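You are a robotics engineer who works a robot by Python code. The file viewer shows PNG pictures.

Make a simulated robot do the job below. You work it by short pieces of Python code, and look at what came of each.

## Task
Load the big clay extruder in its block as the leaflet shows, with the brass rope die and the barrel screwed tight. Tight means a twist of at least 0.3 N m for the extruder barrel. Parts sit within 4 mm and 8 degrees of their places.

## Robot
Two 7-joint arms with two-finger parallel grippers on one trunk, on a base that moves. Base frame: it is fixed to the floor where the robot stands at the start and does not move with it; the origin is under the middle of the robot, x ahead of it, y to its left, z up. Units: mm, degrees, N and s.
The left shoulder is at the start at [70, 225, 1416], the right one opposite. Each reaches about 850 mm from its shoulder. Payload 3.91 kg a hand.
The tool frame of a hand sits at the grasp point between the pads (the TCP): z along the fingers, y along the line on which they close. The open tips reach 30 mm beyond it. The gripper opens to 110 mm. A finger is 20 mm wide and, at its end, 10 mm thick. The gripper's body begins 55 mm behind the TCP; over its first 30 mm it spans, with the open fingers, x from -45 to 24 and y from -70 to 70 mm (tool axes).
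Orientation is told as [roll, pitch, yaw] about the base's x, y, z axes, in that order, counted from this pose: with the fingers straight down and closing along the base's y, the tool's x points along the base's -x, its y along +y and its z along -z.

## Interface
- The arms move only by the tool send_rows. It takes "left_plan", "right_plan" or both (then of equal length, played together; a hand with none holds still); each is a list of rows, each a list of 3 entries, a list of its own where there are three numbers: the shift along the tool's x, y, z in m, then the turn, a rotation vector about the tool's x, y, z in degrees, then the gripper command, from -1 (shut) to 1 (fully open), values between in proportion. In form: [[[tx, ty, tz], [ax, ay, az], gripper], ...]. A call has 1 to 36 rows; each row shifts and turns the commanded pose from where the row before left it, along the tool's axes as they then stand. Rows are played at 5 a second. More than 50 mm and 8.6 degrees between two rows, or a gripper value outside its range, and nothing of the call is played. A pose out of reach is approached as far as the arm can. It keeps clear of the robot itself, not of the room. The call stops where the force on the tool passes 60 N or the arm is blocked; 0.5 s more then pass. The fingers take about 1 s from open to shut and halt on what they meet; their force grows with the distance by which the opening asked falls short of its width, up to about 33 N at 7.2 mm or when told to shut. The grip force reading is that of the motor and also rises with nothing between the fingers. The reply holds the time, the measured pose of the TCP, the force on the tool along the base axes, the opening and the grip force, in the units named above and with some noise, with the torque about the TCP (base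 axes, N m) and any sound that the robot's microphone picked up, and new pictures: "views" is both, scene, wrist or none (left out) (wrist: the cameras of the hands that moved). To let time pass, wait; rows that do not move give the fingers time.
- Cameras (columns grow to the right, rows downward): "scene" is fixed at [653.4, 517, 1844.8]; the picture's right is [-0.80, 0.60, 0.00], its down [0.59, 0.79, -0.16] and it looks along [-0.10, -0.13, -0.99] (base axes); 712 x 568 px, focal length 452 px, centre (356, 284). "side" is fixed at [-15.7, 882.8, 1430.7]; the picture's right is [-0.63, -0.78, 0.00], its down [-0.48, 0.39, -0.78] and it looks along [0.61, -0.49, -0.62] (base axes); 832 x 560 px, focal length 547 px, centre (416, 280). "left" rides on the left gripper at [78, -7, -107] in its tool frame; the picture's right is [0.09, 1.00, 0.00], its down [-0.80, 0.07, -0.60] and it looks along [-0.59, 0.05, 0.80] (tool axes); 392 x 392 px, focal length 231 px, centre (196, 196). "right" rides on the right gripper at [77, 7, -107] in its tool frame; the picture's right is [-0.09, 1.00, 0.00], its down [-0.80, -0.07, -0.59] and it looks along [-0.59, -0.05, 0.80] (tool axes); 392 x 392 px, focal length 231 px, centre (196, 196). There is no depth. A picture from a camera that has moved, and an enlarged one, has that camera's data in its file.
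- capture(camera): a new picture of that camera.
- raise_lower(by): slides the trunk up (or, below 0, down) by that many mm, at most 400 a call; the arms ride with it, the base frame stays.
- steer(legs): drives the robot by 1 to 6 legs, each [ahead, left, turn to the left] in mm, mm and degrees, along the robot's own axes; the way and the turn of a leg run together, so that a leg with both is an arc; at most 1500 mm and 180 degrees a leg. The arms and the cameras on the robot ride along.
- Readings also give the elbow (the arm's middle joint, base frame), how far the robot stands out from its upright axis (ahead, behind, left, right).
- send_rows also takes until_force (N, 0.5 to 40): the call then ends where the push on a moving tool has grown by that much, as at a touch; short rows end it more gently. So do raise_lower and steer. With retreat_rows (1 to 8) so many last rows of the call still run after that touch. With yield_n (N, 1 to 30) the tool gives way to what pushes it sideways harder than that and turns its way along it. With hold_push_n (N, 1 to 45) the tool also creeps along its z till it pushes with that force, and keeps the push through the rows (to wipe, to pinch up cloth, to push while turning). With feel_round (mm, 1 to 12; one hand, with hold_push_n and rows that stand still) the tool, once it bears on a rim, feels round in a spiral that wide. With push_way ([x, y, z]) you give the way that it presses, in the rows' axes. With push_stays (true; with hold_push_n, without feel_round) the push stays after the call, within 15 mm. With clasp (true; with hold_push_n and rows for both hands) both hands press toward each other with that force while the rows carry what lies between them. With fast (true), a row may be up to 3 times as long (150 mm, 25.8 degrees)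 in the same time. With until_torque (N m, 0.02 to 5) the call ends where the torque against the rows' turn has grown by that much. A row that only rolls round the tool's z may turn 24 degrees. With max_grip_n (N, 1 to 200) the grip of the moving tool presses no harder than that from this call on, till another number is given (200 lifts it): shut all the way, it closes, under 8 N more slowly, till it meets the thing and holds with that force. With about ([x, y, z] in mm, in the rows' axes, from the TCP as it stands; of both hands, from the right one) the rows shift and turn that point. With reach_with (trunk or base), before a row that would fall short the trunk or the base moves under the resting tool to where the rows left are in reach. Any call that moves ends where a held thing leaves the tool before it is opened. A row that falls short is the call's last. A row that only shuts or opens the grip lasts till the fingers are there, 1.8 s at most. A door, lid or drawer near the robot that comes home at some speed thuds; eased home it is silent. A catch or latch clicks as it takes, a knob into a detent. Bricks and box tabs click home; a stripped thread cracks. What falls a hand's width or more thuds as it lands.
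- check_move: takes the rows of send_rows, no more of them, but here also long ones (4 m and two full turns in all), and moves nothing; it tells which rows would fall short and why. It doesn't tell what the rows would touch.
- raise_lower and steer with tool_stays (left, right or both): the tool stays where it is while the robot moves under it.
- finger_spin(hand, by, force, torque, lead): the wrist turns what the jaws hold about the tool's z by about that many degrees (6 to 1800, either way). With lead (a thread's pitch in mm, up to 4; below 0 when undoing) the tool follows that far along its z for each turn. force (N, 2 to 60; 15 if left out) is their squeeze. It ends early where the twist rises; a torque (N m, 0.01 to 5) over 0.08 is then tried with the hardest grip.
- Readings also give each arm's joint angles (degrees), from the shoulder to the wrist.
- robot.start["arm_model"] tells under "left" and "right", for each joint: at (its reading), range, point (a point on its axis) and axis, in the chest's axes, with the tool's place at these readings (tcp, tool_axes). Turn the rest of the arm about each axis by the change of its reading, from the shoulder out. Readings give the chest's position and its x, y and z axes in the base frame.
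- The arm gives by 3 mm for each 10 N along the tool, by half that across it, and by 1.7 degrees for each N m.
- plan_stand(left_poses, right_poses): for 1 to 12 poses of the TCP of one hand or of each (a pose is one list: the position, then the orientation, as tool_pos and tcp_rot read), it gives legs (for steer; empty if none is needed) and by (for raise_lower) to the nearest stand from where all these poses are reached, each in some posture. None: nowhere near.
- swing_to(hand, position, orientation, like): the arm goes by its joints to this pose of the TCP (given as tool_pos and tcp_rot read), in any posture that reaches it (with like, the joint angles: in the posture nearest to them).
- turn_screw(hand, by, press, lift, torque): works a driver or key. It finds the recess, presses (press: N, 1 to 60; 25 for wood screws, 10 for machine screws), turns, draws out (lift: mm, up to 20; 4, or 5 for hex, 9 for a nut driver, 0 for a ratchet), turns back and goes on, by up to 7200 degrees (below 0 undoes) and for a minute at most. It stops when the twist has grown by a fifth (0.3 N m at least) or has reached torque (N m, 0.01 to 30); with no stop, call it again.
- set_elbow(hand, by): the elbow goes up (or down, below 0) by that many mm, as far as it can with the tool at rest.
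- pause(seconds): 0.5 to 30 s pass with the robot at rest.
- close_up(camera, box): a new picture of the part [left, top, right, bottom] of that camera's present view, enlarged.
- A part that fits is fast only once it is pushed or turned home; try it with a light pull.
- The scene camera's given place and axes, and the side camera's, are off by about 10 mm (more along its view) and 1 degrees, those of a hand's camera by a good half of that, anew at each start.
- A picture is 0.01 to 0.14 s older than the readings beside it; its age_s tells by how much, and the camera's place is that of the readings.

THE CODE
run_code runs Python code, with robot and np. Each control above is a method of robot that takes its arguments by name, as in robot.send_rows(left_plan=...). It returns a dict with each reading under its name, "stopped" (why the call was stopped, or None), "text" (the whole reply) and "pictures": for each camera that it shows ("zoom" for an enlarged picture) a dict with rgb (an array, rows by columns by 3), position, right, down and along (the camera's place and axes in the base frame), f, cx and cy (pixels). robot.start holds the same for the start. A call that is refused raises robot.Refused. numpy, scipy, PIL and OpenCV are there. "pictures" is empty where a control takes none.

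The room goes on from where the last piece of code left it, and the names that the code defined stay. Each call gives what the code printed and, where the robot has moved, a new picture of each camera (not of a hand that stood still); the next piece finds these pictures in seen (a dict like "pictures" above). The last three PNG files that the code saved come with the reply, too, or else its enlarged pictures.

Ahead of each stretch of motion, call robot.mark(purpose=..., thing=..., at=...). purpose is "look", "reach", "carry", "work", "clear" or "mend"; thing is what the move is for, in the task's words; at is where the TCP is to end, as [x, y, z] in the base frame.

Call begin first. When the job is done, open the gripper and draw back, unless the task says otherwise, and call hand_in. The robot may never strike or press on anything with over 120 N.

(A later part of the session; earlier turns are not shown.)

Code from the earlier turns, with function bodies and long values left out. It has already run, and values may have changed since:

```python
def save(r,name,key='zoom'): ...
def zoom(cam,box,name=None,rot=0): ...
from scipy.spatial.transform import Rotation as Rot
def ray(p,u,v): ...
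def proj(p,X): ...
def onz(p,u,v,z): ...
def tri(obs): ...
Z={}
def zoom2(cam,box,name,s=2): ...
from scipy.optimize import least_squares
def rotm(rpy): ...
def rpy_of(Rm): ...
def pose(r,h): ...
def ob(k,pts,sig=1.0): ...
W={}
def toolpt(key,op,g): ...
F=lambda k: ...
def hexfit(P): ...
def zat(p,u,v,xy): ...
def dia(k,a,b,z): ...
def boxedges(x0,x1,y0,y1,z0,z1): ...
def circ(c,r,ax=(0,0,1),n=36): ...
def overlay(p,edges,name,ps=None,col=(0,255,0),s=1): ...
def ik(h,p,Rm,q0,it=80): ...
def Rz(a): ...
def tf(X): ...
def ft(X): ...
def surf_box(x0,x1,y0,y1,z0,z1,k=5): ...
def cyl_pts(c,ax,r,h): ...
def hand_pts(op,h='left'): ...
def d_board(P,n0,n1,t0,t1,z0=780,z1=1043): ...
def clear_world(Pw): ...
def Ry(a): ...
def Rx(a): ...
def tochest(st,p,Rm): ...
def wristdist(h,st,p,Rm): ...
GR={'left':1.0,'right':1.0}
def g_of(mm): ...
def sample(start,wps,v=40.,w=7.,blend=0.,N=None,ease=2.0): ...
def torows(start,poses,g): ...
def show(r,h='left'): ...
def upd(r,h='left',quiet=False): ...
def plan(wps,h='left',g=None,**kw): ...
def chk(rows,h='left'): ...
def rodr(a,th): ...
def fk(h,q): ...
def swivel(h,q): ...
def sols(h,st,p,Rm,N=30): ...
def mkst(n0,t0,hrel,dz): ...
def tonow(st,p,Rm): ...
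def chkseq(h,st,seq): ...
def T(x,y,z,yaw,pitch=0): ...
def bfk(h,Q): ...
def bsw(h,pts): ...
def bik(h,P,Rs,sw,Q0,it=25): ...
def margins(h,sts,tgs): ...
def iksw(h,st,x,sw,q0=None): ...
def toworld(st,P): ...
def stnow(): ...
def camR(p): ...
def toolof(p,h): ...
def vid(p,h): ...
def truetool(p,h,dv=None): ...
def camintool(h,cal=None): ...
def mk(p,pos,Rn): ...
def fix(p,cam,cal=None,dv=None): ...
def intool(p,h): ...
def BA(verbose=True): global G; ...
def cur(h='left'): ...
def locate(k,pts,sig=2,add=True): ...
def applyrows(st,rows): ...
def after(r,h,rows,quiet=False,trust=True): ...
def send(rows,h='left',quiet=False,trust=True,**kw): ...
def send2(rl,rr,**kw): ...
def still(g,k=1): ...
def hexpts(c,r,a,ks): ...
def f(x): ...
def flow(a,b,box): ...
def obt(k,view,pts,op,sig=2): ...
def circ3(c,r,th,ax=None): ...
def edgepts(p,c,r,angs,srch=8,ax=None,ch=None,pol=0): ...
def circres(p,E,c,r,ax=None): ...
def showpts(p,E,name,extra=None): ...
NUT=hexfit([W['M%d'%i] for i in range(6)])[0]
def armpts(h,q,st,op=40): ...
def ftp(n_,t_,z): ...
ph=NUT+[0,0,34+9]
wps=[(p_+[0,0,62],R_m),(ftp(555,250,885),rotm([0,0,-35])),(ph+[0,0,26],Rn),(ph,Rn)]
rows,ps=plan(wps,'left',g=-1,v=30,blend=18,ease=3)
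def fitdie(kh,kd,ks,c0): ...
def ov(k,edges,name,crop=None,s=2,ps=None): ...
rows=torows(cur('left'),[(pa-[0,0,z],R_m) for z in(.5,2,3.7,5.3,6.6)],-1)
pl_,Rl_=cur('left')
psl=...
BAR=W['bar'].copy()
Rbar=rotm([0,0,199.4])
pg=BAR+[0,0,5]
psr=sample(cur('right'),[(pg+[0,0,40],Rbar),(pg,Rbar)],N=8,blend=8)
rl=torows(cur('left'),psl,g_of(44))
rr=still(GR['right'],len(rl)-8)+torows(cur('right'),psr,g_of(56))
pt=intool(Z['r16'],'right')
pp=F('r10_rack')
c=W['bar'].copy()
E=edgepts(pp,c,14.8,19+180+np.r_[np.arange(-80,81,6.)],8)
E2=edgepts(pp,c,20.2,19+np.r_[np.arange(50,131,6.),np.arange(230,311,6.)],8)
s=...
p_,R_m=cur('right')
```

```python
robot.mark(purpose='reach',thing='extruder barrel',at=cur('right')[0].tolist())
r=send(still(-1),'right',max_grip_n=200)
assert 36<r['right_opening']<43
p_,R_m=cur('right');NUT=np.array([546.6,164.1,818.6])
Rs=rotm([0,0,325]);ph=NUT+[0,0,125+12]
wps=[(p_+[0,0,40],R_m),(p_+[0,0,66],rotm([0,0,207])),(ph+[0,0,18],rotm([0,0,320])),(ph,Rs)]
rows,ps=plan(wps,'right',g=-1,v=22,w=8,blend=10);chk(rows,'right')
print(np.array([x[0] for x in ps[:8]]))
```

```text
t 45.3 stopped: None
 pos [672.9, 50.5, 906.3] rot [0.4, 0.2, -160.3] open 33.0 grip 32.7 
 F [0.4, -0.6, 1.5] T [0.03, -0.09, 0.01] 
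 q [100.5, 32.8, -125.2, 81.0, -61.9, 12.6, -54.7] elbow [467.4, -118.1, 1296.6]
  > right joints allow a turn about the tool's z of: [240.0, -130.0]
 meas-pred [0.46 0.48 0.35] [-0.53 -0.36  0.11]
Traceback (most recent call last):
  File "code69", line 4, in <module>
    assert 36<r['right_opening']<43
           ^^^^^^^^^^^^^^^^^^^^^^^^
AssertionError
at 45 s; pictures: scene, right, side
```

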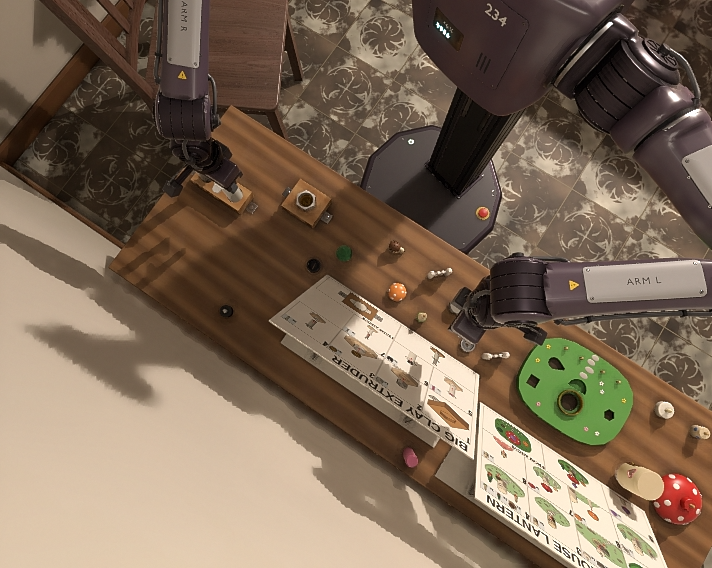

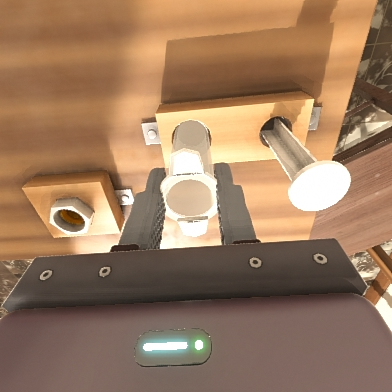

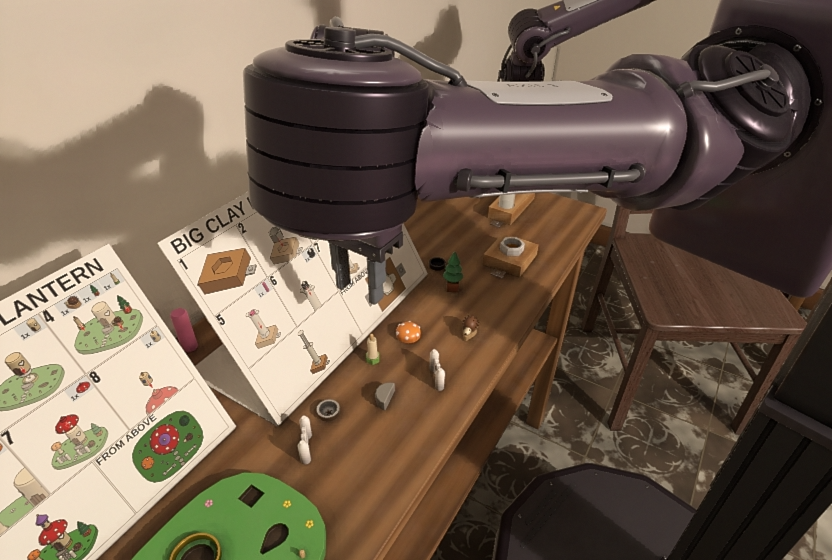

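```python
p_,R_m=cur('right');NUT=np.array([546.6,164.1,818.6])
Rs=rotm([0,0,325]);ph=NUT+[0,0,125+12]
wps=[(p_+[0,0,40],R_m),(p_+[0,0,68],rotm([0,0,207])),(ph+[0,0,18],rotm([0,0,320])),(ph,Rs)]
rows,ps=plan(wps,'right',g=-1,v=20,w=8,blend=10);chk(rows,'right')
print(np.array([x[0] for x in ps[:8]]))
robot.mark(purpose='carry',thing='extruder barrel',at=(ph-[0,0,18]).tolist())
r=send(rows,'right')
Z['r17']=zoom2('right',[135,70,255,190],'a.png')
Z['d17']=zoom('side',[465,190,560,285],'b.png')
Z['s17']=zoom('scene',[265,160,345,240],'c.png')
```

```text
21 rows: every row is in reach
[[672.6   50.19 910.92]
 [672.6   50.19 925.47]
 [672.6   50.19 944.86]
 [672.6   50.19 964.25]
 [668.32  54.06 974.04]
 [659.68  61.87 974.02]
 [651.03  69.69 973.99]
 [642.38  77.51 973.96]]
t 50.0 stopped: None
 pos [545.6, 162.9, 956.4] rot [0.1, 0.0, -35.1] open 33.0 grip 33.1 
 F [0.3, -0.2, 0.2] T [0.0, -0.01, 0.02] 
 q [116.1, 22.8, -129.6, 109.8, -55.2, 13.1, -146.0] elbow [464.5, -72.6, 1376.7]
  > right joints allow a turn about the tool's z of: [330.0, -30.0]
 meas-pred [-1.  -1.2  0.8] [ 0.08 -0.06 -0.1 ]
at 50 s; pictures: scene, right, side, a.png, b.png, c.png
```

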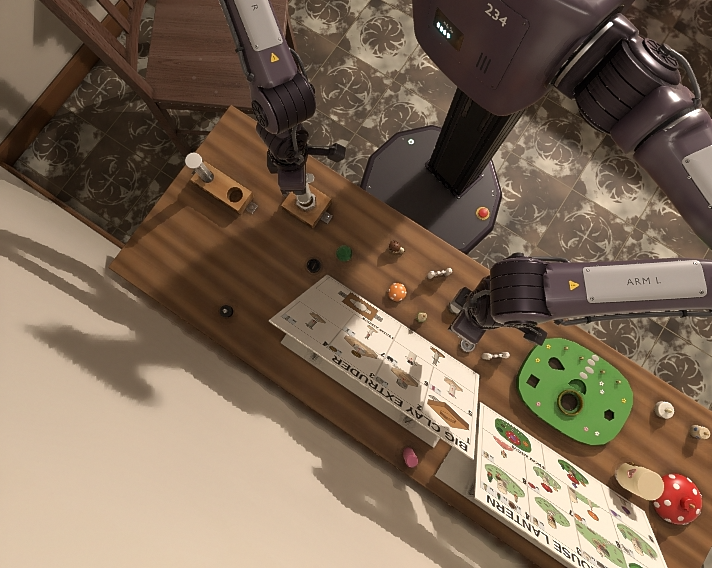

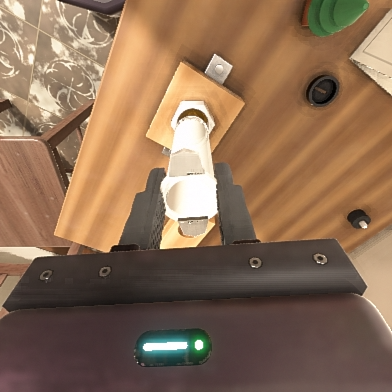

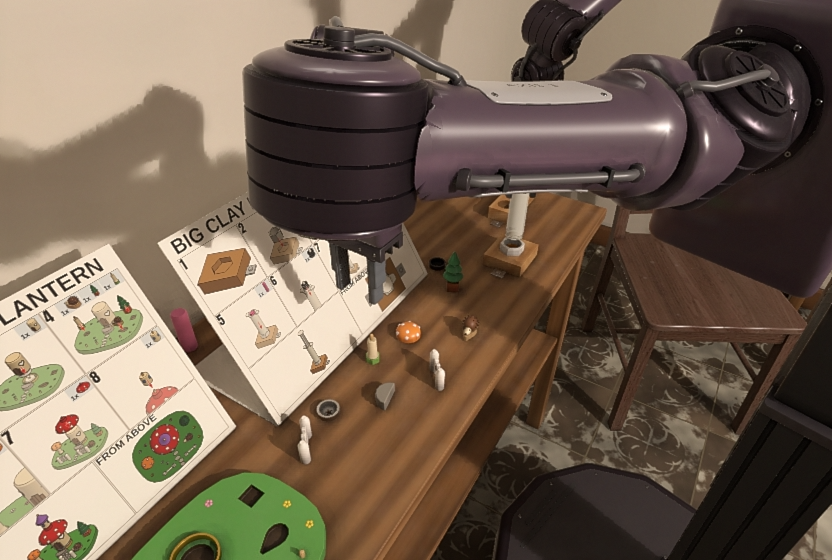

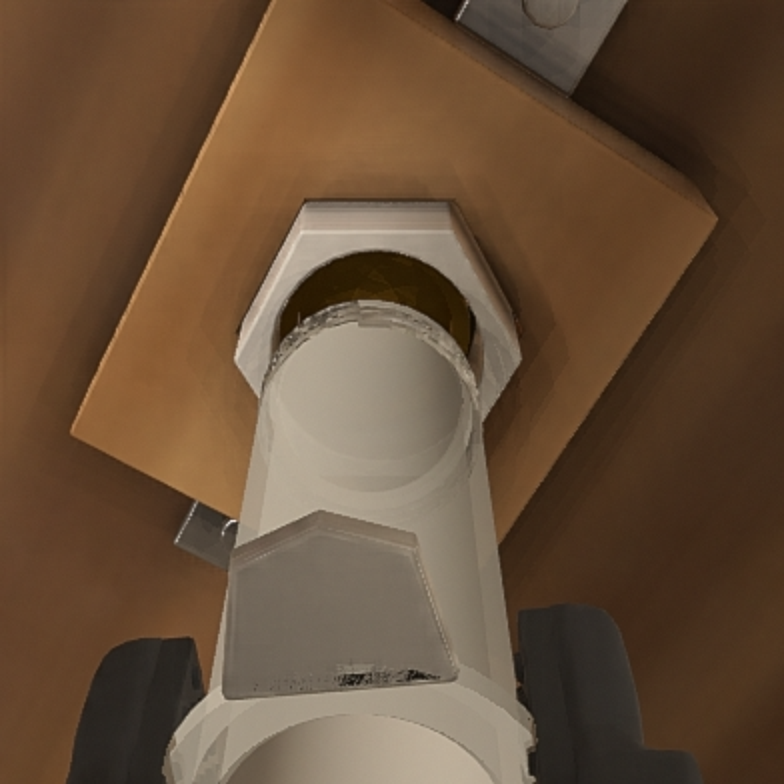

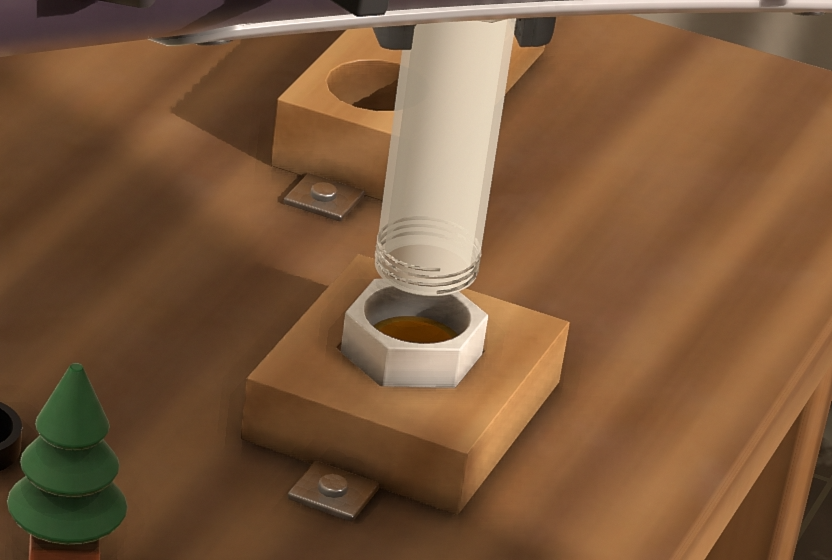

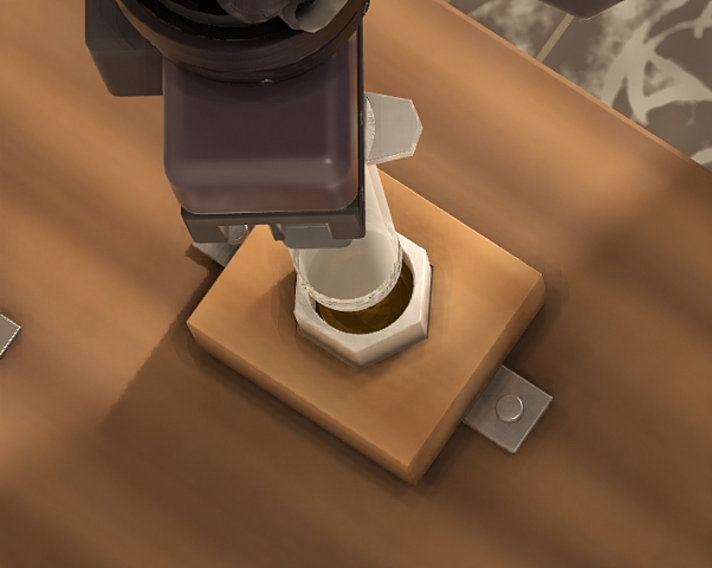

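```python
locate('r17',dict(C=(718,217),A=(71,433),H1=(304,199),H2=(454,200)),add=False)
print('nut corners',[onz(F('r17'),*uv,818.6) for uv in[(301,231),(454,232),(522,357),(234,358)]])
print('nut ctr',(onz(F('r17'),522,357,818.6)+onz(F('r17'),234,358,818.6))/2,hexfit([onz(F('s16'),*uv,818.6) for uv in[(348,189),(413,229),(407,304),(337,337),(272,297),(277,222)]]))
th=np.linspace(0,2*np.pi,360)
def ext(k,c,r): U=proj(F(k),circ3(c,r,th));return U[:,0].min(),U[:,0].max(),U[:,1].min(),U[:,1].max()
def f(x):
    c=x[:3];d=ext('d17',c+[0,0,4],x[3]);d0=ext('d17',c,16.75);s_=ext('s17',c+[0,0,2],x[3]);h=ext('r17',c+[0,0,8],x[3]);h0=ext('r17',c+[0,0,1],17.2)
    return [d[0]-375,d[1]-481,d0[3]-295.5,s_[1]-403,s_[3]-312,(h[0]-259)/2,(h[1]-482)/2,(h0[2]-300)/2]
s=least_squares(f,[546,163,831,17.3]);print(s.x,s.fun);BB=s.x[:3]
p_,R_m=cur('right');print('in tool',R_m.T@(BB-p_))
E=circ(BB,16.75)+circ(NUT,17.7)
ov('d17',E,'b.png',(320,180,540,400),3);ov('s17',E,'c.png',(260,180,460,380),3);ov('r17',E,'a.png',(200,170,560,530),2)
```

```text
dv [-0.23  0.15 -0.   -0.    0.01 -0.02] rms 1.2870170162583305 tool [546.02 163.38 956.86] [  0.16   0.02 -35.13]
nut corners [array([523.15, 168.37, 818.6 ]), array([539.02, 186.72, 818.6 ]), array([561.93, 182.68, 818.6 ]), array([530.91, 146.09, 818.6 ])]
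nut ctr [546.42 164.39 818.6 ] (array([546.43, 164.26, 818.6 ]), np.float64(23.993689237536884), np.float64(-9.98131440034557))
[547.19 162.33 835.97  17.41] [-0.42 -0.91  0.19 -0.54 -0.98 -1.12  0.75 -0.51]
in tool [ -1.61  -0.53 120.89]
at 50 s; pictures: b.png, c.png, a.png
```

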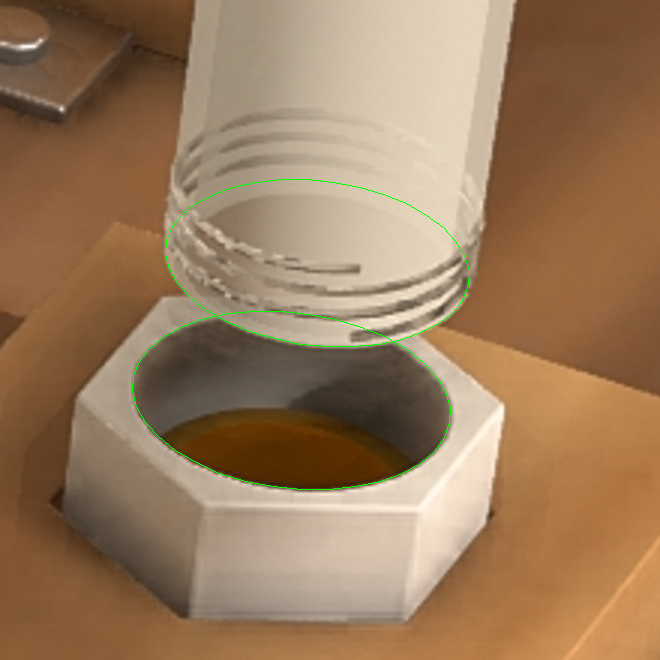

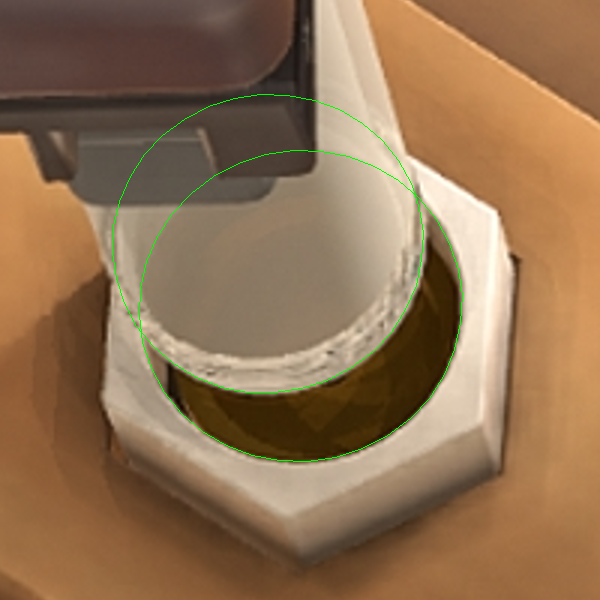

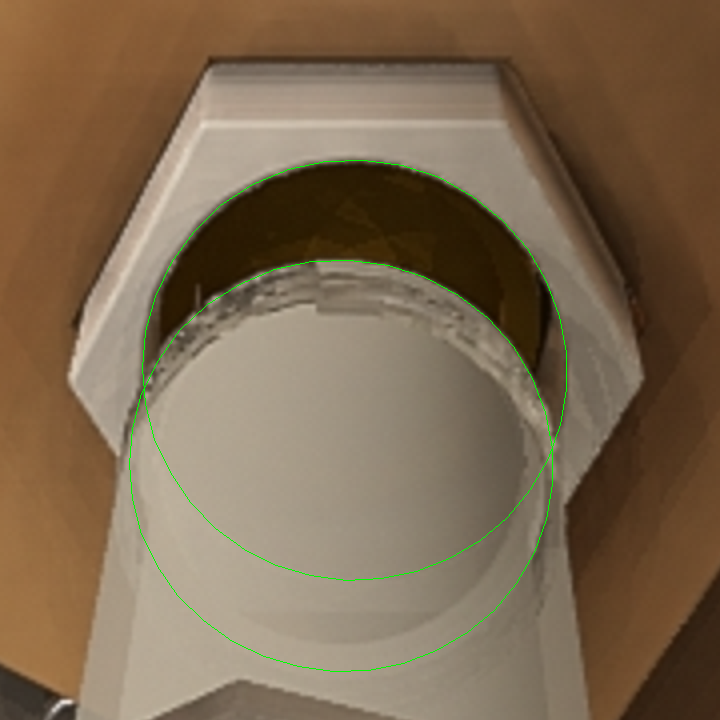

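```python
NUT=np.array([546.45,164.25,818.6])
BF=R_m.T@(BB-p_);BT=np.array([-0.4,0.0,4.3]);AX=(BF-BT)/np.linalg.norm(BF-BT)
def upright(Rm,ax):
    v=Rm@ax;k=np.cross(v,[0,0,-1.]);return Rot.from_rotvec(k).as_matrix()@Rm
Ru=upright(R_m,AX);print(rpy_of(Ru))
pa=NUT+[0,0,2.5]-Ru@BF;print(pa,p_)
rows,ps=plan([(pa+[0,0,7],Ru),(pa,Ru)],'right',g=-1,v=5,ease=1)
robot.mark(purpose='carry',thing='extruder barrel',at=(pa-[0,0,8]).tolist())
r=send(rows,'right')
Z['r18']=zoom2('right',[135,70,255,190],'a.png');Z['d18']=zoom('side',[465,190,560,285]);Z['s18']=zoom('scene',[265,160,345,240])
E=circ(NUT+[0,0,2.5],16.75)+circ(NUT,17.7)
ov('d18',E,'b.png',(320,180,540,400),3);ov('s18',E,'c.png',(260,180,460,380),3)
```

```text
[  0.26   0.59 -35.13]
[546.15 164.44 942.  ] [546.02 163.38 956.86]
t 51.1 stopped: None
 pos [546.2, 164.8, 942.0] rot [0.0, 0.6, -35.2] open 33.0 grip 33.3 
 F [0.4, 0.3, -0.3] T [0.0, 0.0, 0.0] 
 q [113.9, 22.2, -130.3, 108.6, -54.1, 12.0, -146.4] elbow [468.3, -69.2, 1363.5]
  > right joints allow a turn about the tool's z of: [330.0, -30.0]
 meas-pred [0.05 0.36 0.  ] [-0.21  0.16 -0.07]
at 51 s; pictures: scene, right, side, a.png, b.png, c.png
```

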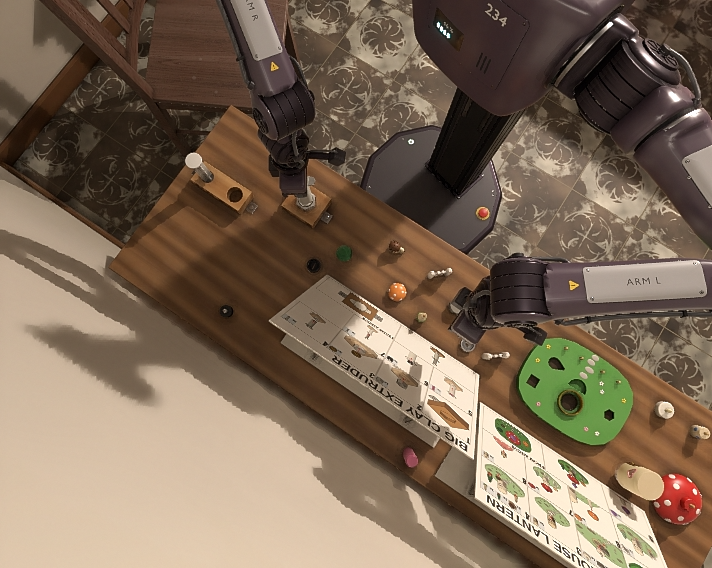

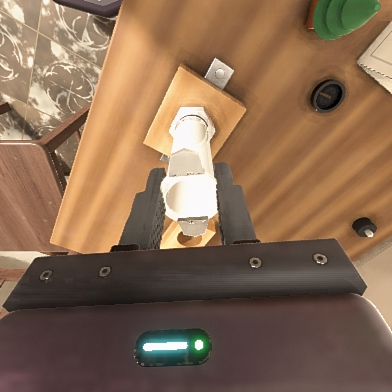

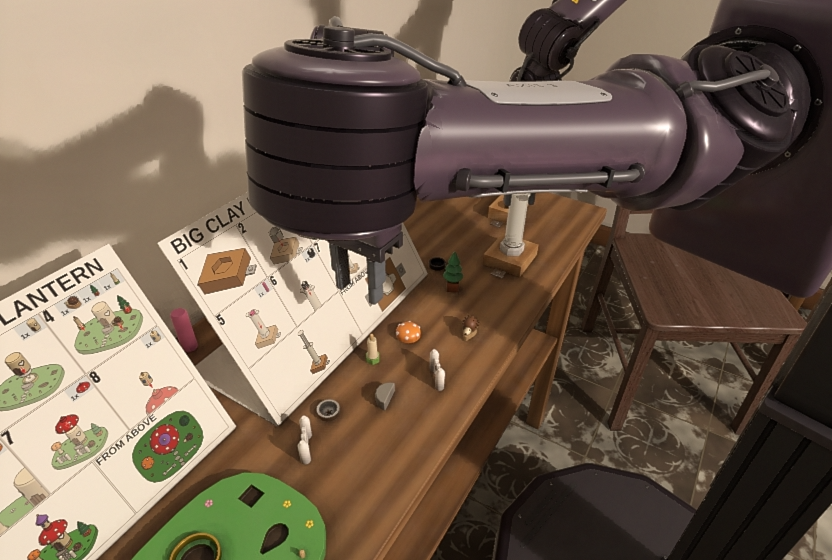

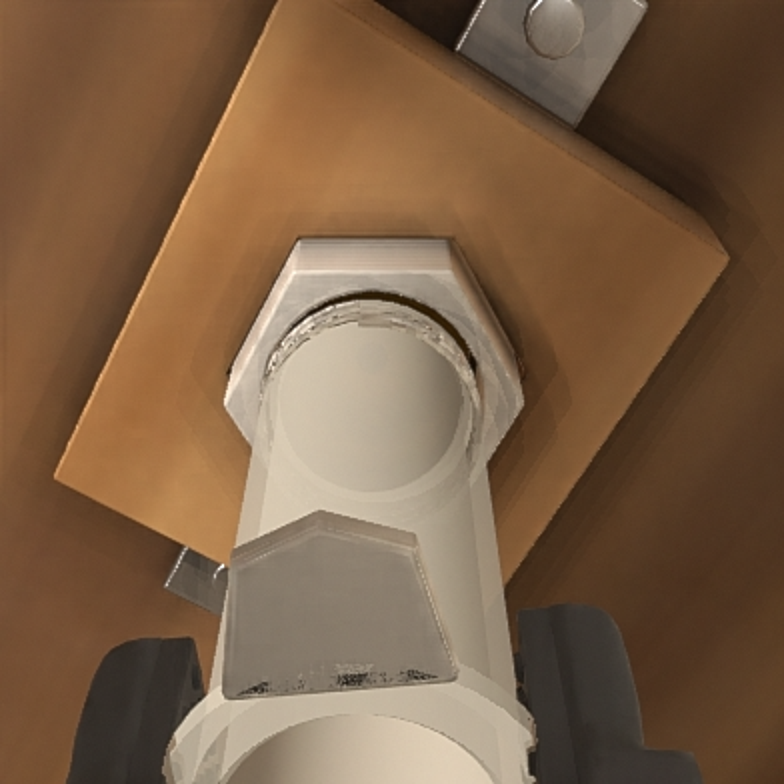

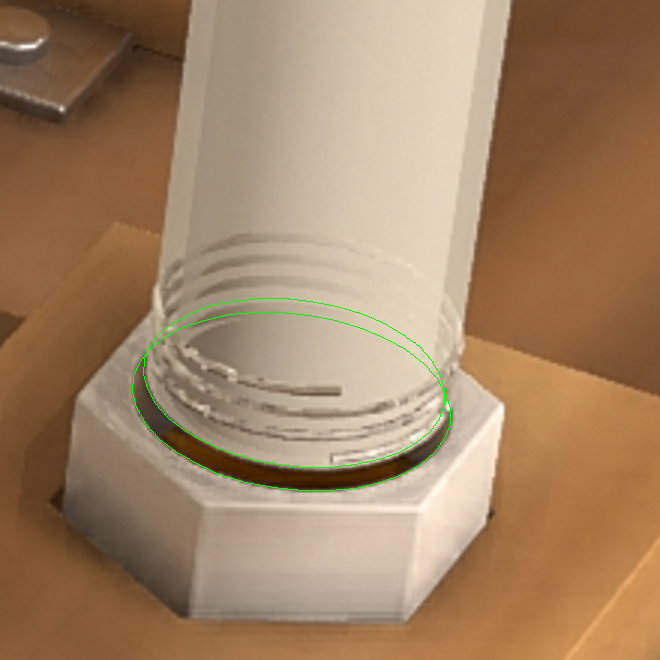

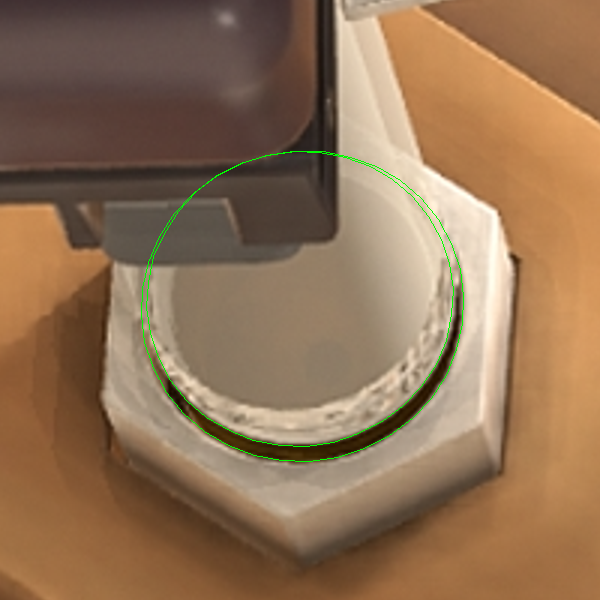

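```python
p_,R_m=cur('right')
rows=torows(cur('right'),[(p_+[0.1,0.15,-z],R_m) for z in np.arange(2,17,2.)],-1)
robot.mark(purpose='carry',thing='extruder barrel',at=(p_-[0,0,9]).tolist())
r=send(rows,'right',until_force=5)
Z['d19']=zoom('side',[465,190,560,285]);ov('d19',circ(NUT,17.7),'b.png',(320,180,540,400),3)
```

```text
t 52.8 stopped: stopped in row 6 (right hand): the force on the tool changed by as much as was asked; the commanded pose now lies on the row's line, as far along as the tool got
 pos [546.9, 164.9, 934.2] rot [0.0, 0.6, -35.2] open 33.0 grip 33.2 
 F [-0.3, -0.5, -0.3] T [0.01, -0.03, -0.01] 
 q [112.9, 21.8, -130.6, 107.8, -53.5, 11.4, -146.6] elbow [471.4, -67.6, 1362.9]
  > right joints allow a turn about the tool's z of: [330.0, -30.0]
  > stopped in row 6 (right hand): the force on the tool changed by as much as was asked; the commanded pose now lies on the row's line, as far along as the tool got
 meas-pred [0.63 0.18 8.2 ] [-0.11  0.08 -0.03]
at 53 s; pictures: scene, right, side, b.png
```

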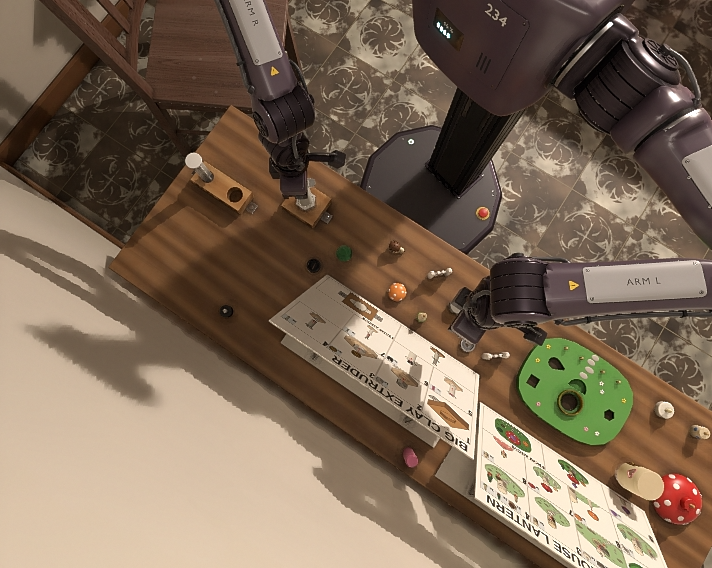

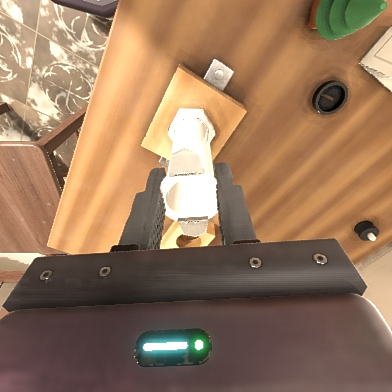

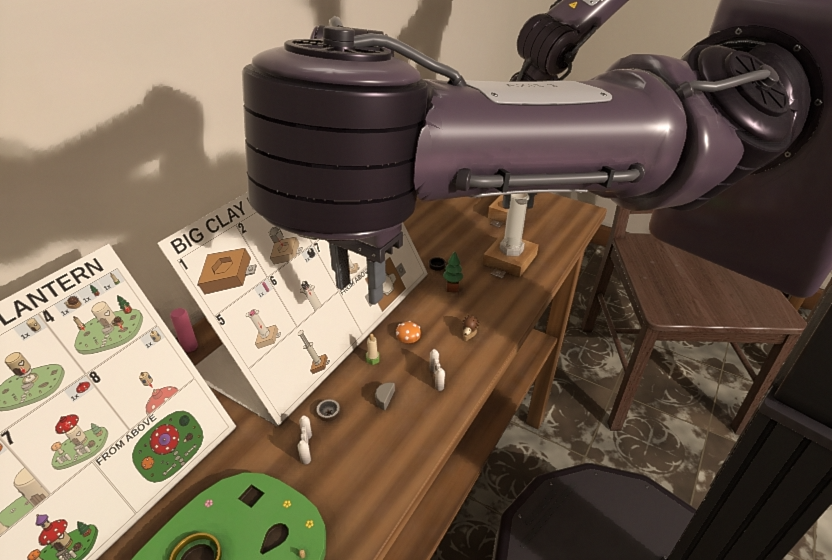

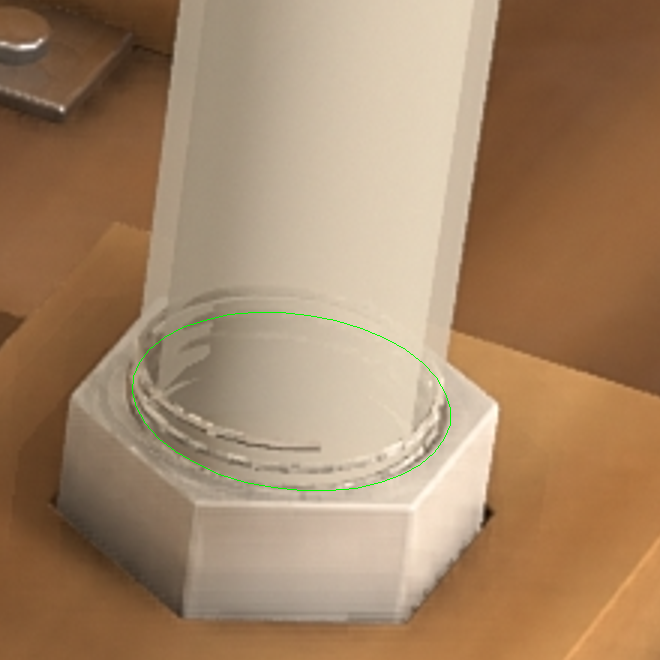

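```python
def spinrows(deg,n_,axis,pt,g=-1,lead=0.):
    Rr=Rot.from_rotvec(np.radians(deg/n_)*axis).as_matrix();t_=pt-Rr@pt+axis*lead*deg/n_/360
    return [[(t_/1000).tolist(),(axis*deg/n_).tolist(),float(g)] for _ in range(n_)]
rows=spinrows(306,36,AX,BT)
print(robot.check_move(right_plan=rows)['text'])
robot.mark(purpose='work',thing='extruder barrel',at=(cur('right')[0]-[0,0,2.5]).tolist())
r=send(rows,'right',hold_push_n=5,until_torque=0.25,trust=False)
Z['d20']=zoom('side',[465,190,560,285]);ov('d20',circ(NUT,17.7),'b.png',(320,180,540,400),3)
```

```text
every row is in reach
t 60.4 stopped: None
 pos [547.8, 164.4, 932.3] rot [0.3, 0.6, 18.9] open 33.0 grip 32.8 
 F [0.3, 0.3, 2.3] T [-0.07, -0.09, 0.05] 
 q [82.0, 32.2, -92.2, 102.0, -85.0, -7.4, 147.0] elbow [469.5, -111.2, 1224.3]
  > right joints allow a turn about the tool's z of: [20.0, -340.0]
 meas-pred [ 0.93 -0.18 -1.9 ] [ 0.24 -0.14  0.1 ]
at 60 s; pictures: scene, right, side, b.png
```

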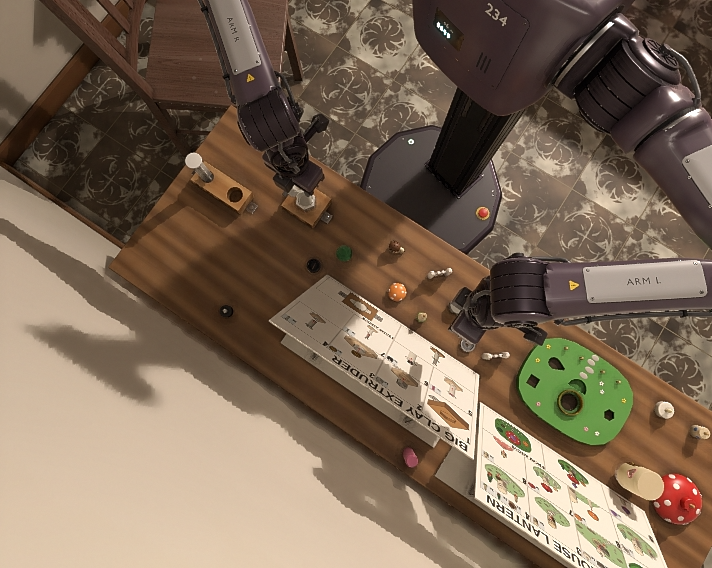

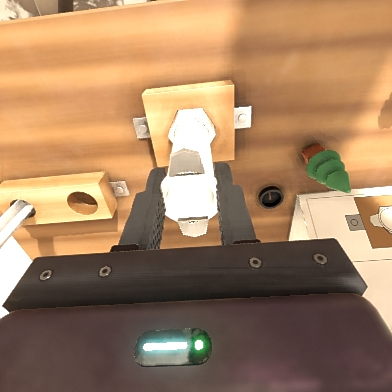

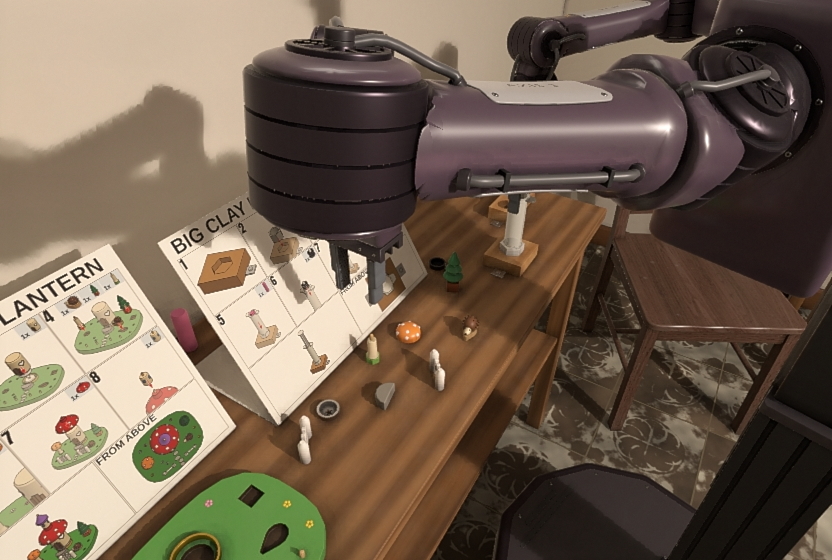

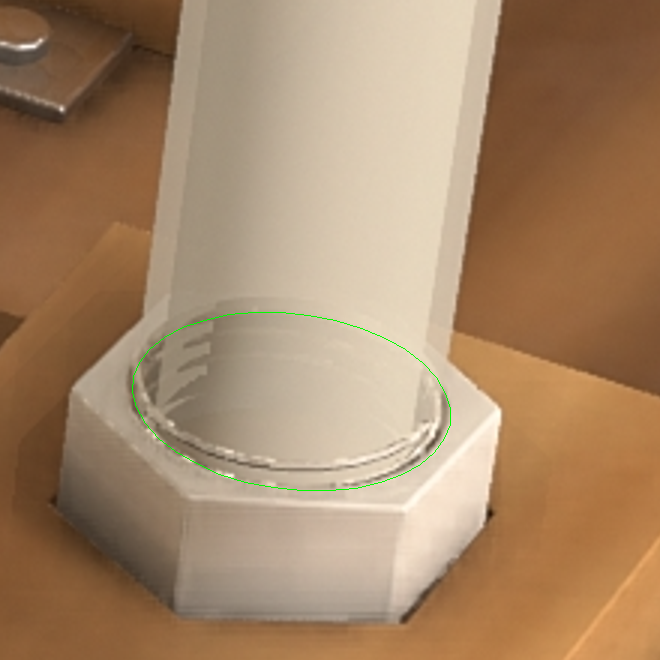

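```python
def rolls(deg,g,step=23.,ease=True):
    n_=int(np.ceil(abs(deg)/step))+(1 if ease else 0);w=np.ones(n_)
    if ease: w[0]=w[-1]=.5
    w*=deg/w.sum()
    return [[[0,0,0],[0,0,float(a)],float(g)] for a in w]
p_,R_m=cur('right');top=p_+R_m@BT;print(top)
Rv=upright(R_m,np.array([0,0,1.]));go=g_of(80)
rows=still(go)+torows(cur('right'),[(np.array([547.3,164.5,p_[2]+1]),Rv)],go)+rolls(-270,go)
print(robot.check_move(right_plan=rows)['text'])
robot.mark(purpose='work',thing='extruder barrel',at=[547.3,164.5,p_[2]+1])
r=send(rows,'right')
Z['r21']=zoom2('right',[110,95,270,255],'a.png')
```

```text
[548.13 164.54 928.  ]
every row is in reach
t 64.4 stopped: None
 pos [544.3, 164.6, 931.7] rot [-0.3, -0.3, -70.9] open 79.7 grip 0.1 
 F [-0.4, -0.3, 0.2] T [0.02, 0.0, -0.03] 
 q [112.0, 21.5, -130.3, 107.7, -54.3, 10.4, -110.6] elbow [470.8, -64.3, 1360.1]
  > right joints allow a turn about the tool's z of: [290.0, -70.0]
 meas-pred [-3.   0.1 -1.6] [-0.38  0.19  0.2 ]
at 64 s; pictures: scene, right, side, a.png
```

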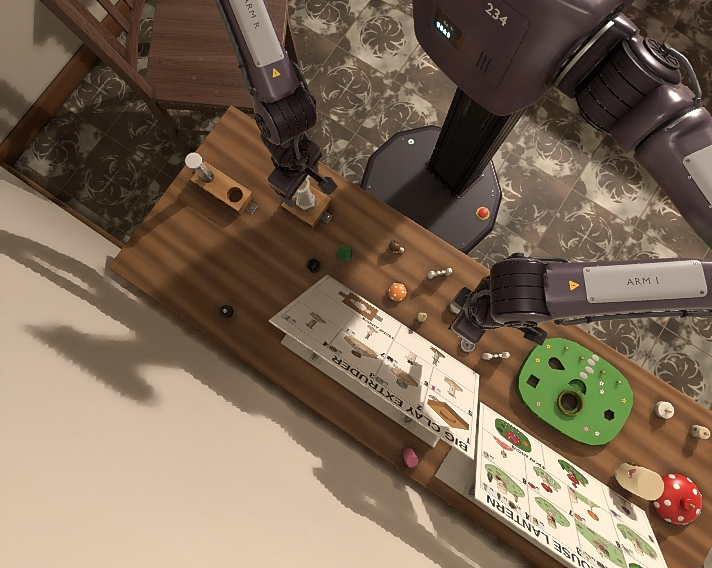

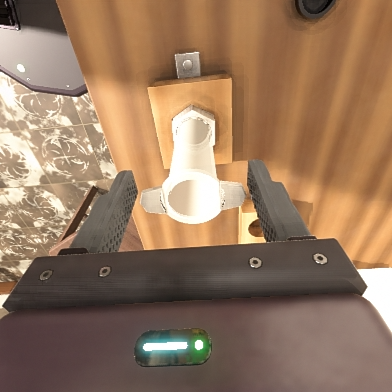

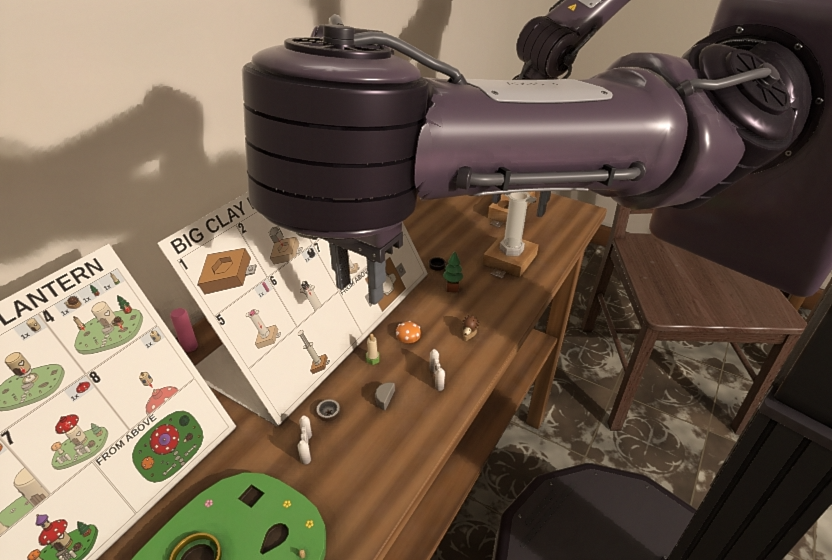

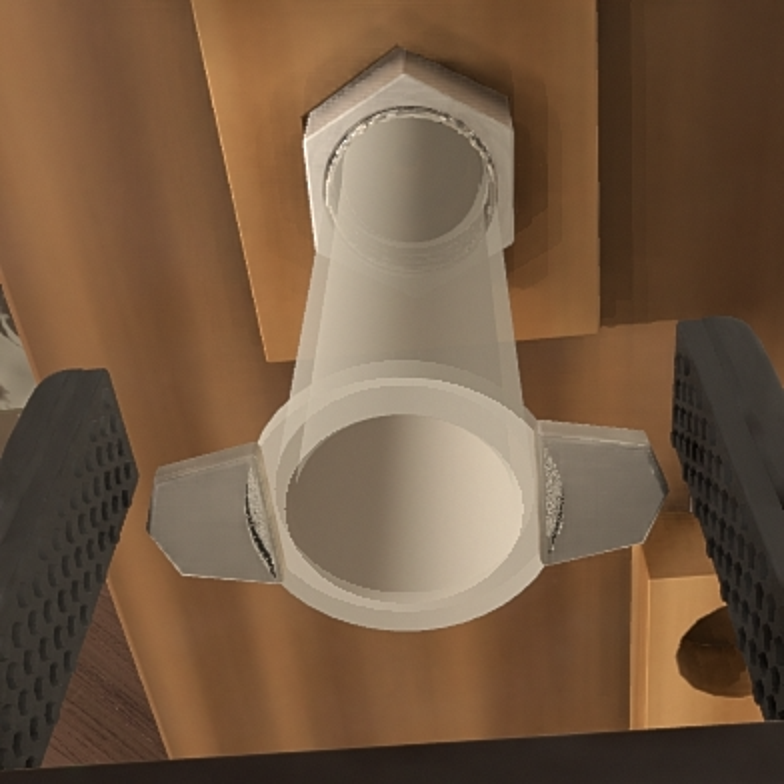

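```python
def fitrim(k,uv,h='right',z0=5,guess=None):
    pt=intool(Z[k],h);c=onz(pt,*uv,z0)
    for it in range(3):
        E=edgepts(pt,c,14.85,np.arange(0,360,6.),9)
        s=least_squares(lambda x:circres(pt,E,x,14.85),c,loss='soft_l1');c=s.x
    print('rim in tool',c,np.abs(s.fun).mean(),len(E));return c
c=fitrim('r21',(404,510))
locate('r21',dict(A=(268,362),D=(598,332)),add=False)
p_,R_m=cur('right');print('top',p_+R_m@c,'nut',(onz(F('r21'),306,139,818.6)+onz(F('r21'),514,242,818.6))/2, 'tips',onz(intool(Z['r21'],'right'),148,527,c[2]),onz(intool(Z['r21'],'right'),669,489,c[2]))
```

```text
rim in tool [0.24 1.65 2.82] 1.145359167476976 60
dv [ 0.66  0.01  0.24 -0.   -0.03  0.01] rms 0.8181357817634144 tool [545.24 164.03 930.08] [ -0.2   -0.17 -70.99]
top [546.71 164.79 927.26] nut [547.19 164.16 818.6 ] tips [  1.39 -30.8    2.82] [ 1.22 34.58  2.82]
at 64 s; pictures: none, as the robot has not moved
```

```python
Rv=upright(R_m,np.array([0,0,1.]))
rows=torows(cur('right'),[(np.array([546.9,164.6,p_[2]]),Rv)],g_of(72))+still(-1)
robot.mark(purpose='work',thing='extruder barrel',at=[546.9,164.6,p_[2]-2])
r=send(rows,'right',max_grip_n=9)
r=send(rolls(240,-1,step=17),'right',hold_push_n=3,until_torque=0.15,trust=False)
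Z['r22']=zoom2('right',[110,95,270,255],'a.png')
Z['d22']=zoom('side',[465,190,560,285]);ov('d22',circ(NUT,17.7),'b.png',(320,180,540,400),3)
```

```text
t 65.8 stopped: None
 pos [547.8, 166.4, 930.7] rot [-0.2, -0.3, -71.3] open 67.5 grip 6.6 
 F [-0.5, -1.3, 0.3] T [0.0, 0.02, 0.0] 
 q [111.8, 21.3, -130.2, 107.2, -54.2, 10.5, -110.6] elbow [471.7, -64.6, 1359.8]
  > right joints allow a turn about the tool's z of: [290.0, -70.0]
 meas-pred [0.9  1.8  0.62] [-0.35  0.09 -0.31]
t 69.5 stopped: None
 pos [548.2, 164.3, 929.3] rot [-0.1, -0.1, 49.0] open 67.5 grip 6.7 
 F [-0.8, -1.4, 2.1] T [-0.08, -0.09, 0.05] 
 q [84.8, 31.7, -96.5, 102.5, -81.7, -6.5, 117.8] elbow [472.3, -112.0, 1235.7]
  > right joints allow a turn about the tool's z of: [50.0, -310.0]
 meas-pred [ 0.99 -0.93 -1.  ] [ 0.18 -0.19  0.14]
at 70 s; pictures: scene, right, side, a.png, b.png
```

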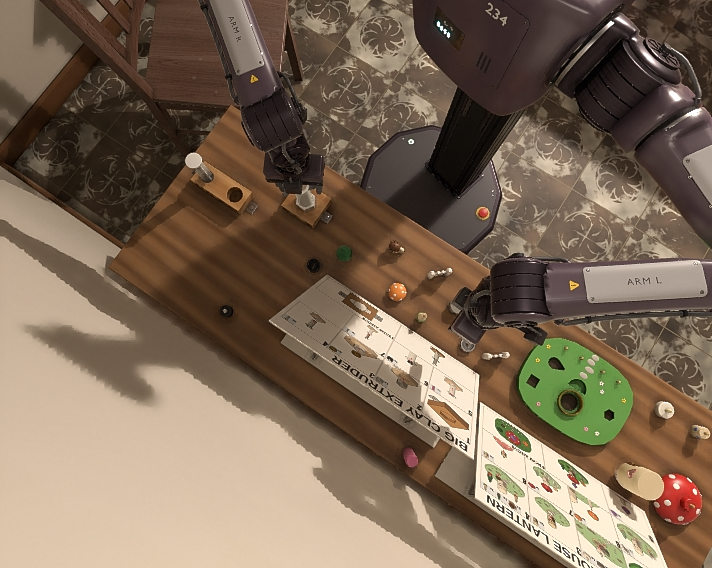

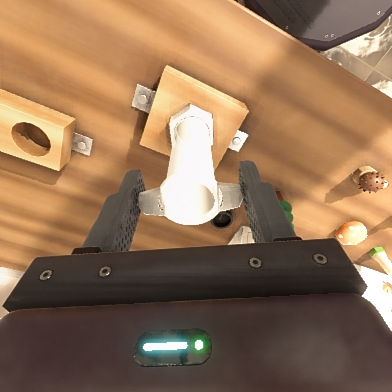

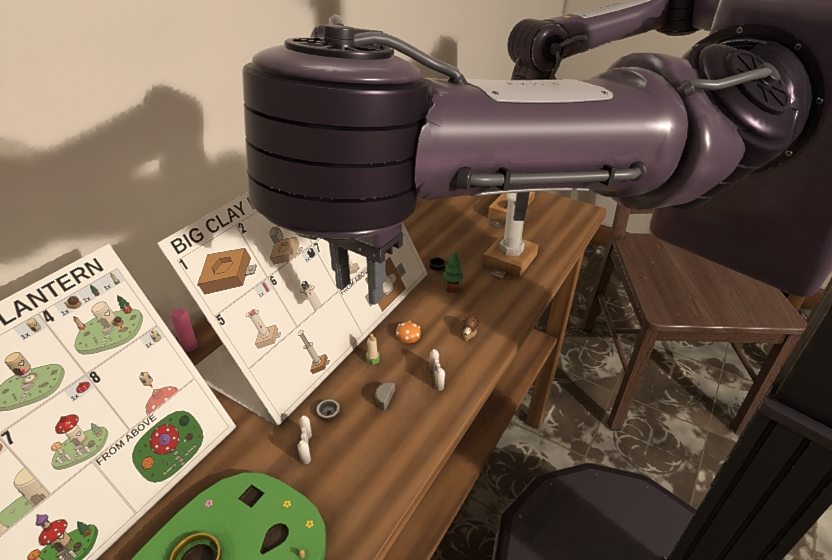

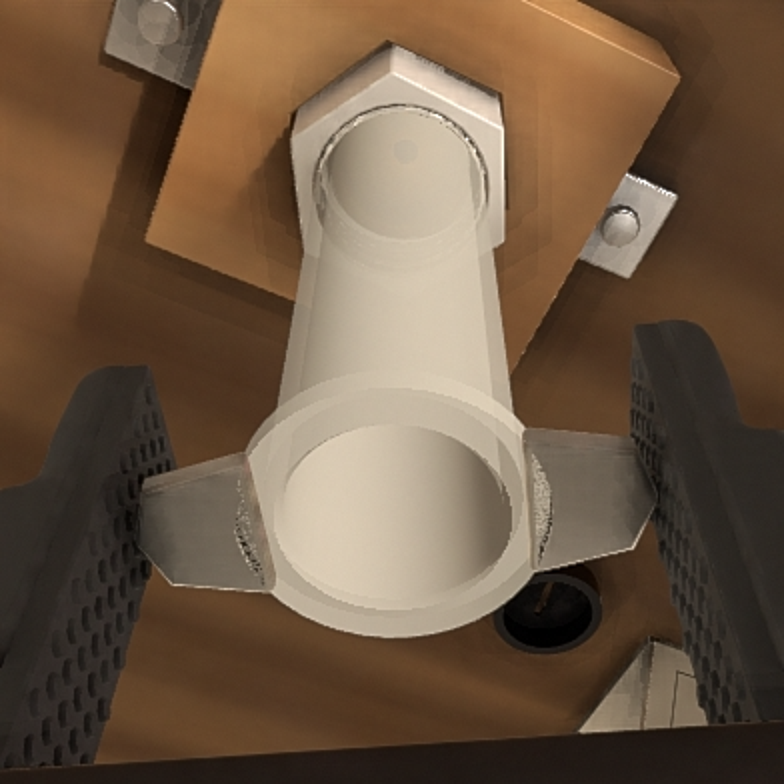

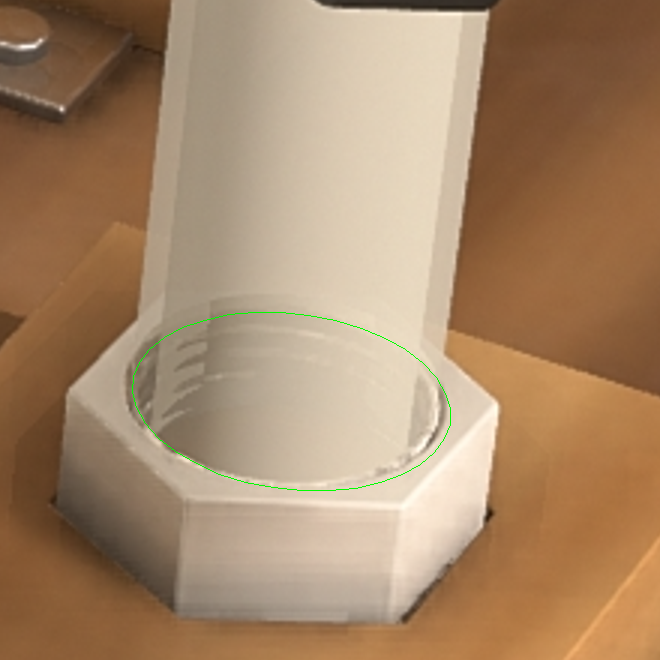

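```python
robot.mark(purpose='work',thing='extruder barrel',at=[547.0,164.5,927])
r=send(still(go)+rolls(-270,go)+still(-1),'right',max_grip_n=14)
assert 31<r['right_opening']<36
r=send(rolls(270,-1,step=17),'right',hold_push_n=3,until_torque=0.15,trust=False)
Z['r23']=zoom2('right',[110,95,270,255],'a.png')
Z['d23']=zoom('side',[465,190,560,285]);ov('d23',circ(NUT,17.7),'b.png',(320,180,540,400),3)
```

```text
t 76.1 stopped: None
 pos [547.8, 164.0, 928.8] rot [0.0, 0.1, -41.2] open 33.9 grip 12.6 
 F [-0.4, -1.0, 0.7] T [-0.04, 0.07, 0.0] 
 q [111.5, 21.7, -130.1, 107.3, -54.2, 10.1, -141.0] elbow [472.6, -65.6, 1355.7]
  > right joints allow a turn about the tool's z of: [320.0, -40.0]
 meas-pred [-0.4 -0.3 -0.5] [ 0.06  0.22 -0.2 ]
t 79.3 stopped: stopped in row 14 (right hand): the torque grew by the amount asked; the commanded pose is now the measured one
 pos [548.1, 165.8, 926.7] rot [0.3, 0.0, 124.5] open 33.2 grip 11.9 
 F [-1.3, 0.2, 0.4] T [-0.03, 0.11, -0.15] 
 q [88.8, 30.9, -101.6, 103.1, -78.4, -3.7, 43.6] elbow [475.7, -106.6, 1251.7]
  > right joints allow a turn about the tool's z of: [130.0, -230.0]
  > stopped in row 14 (right hand): the torque grew by the amount asked; the commanded pose is now the measured one
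 meas-pred [ 0.04  1.61 -2.42] [-0.04  0.33 75.6 ]
at 79 s; pictures: scene, right, side, a.png, b.png
```

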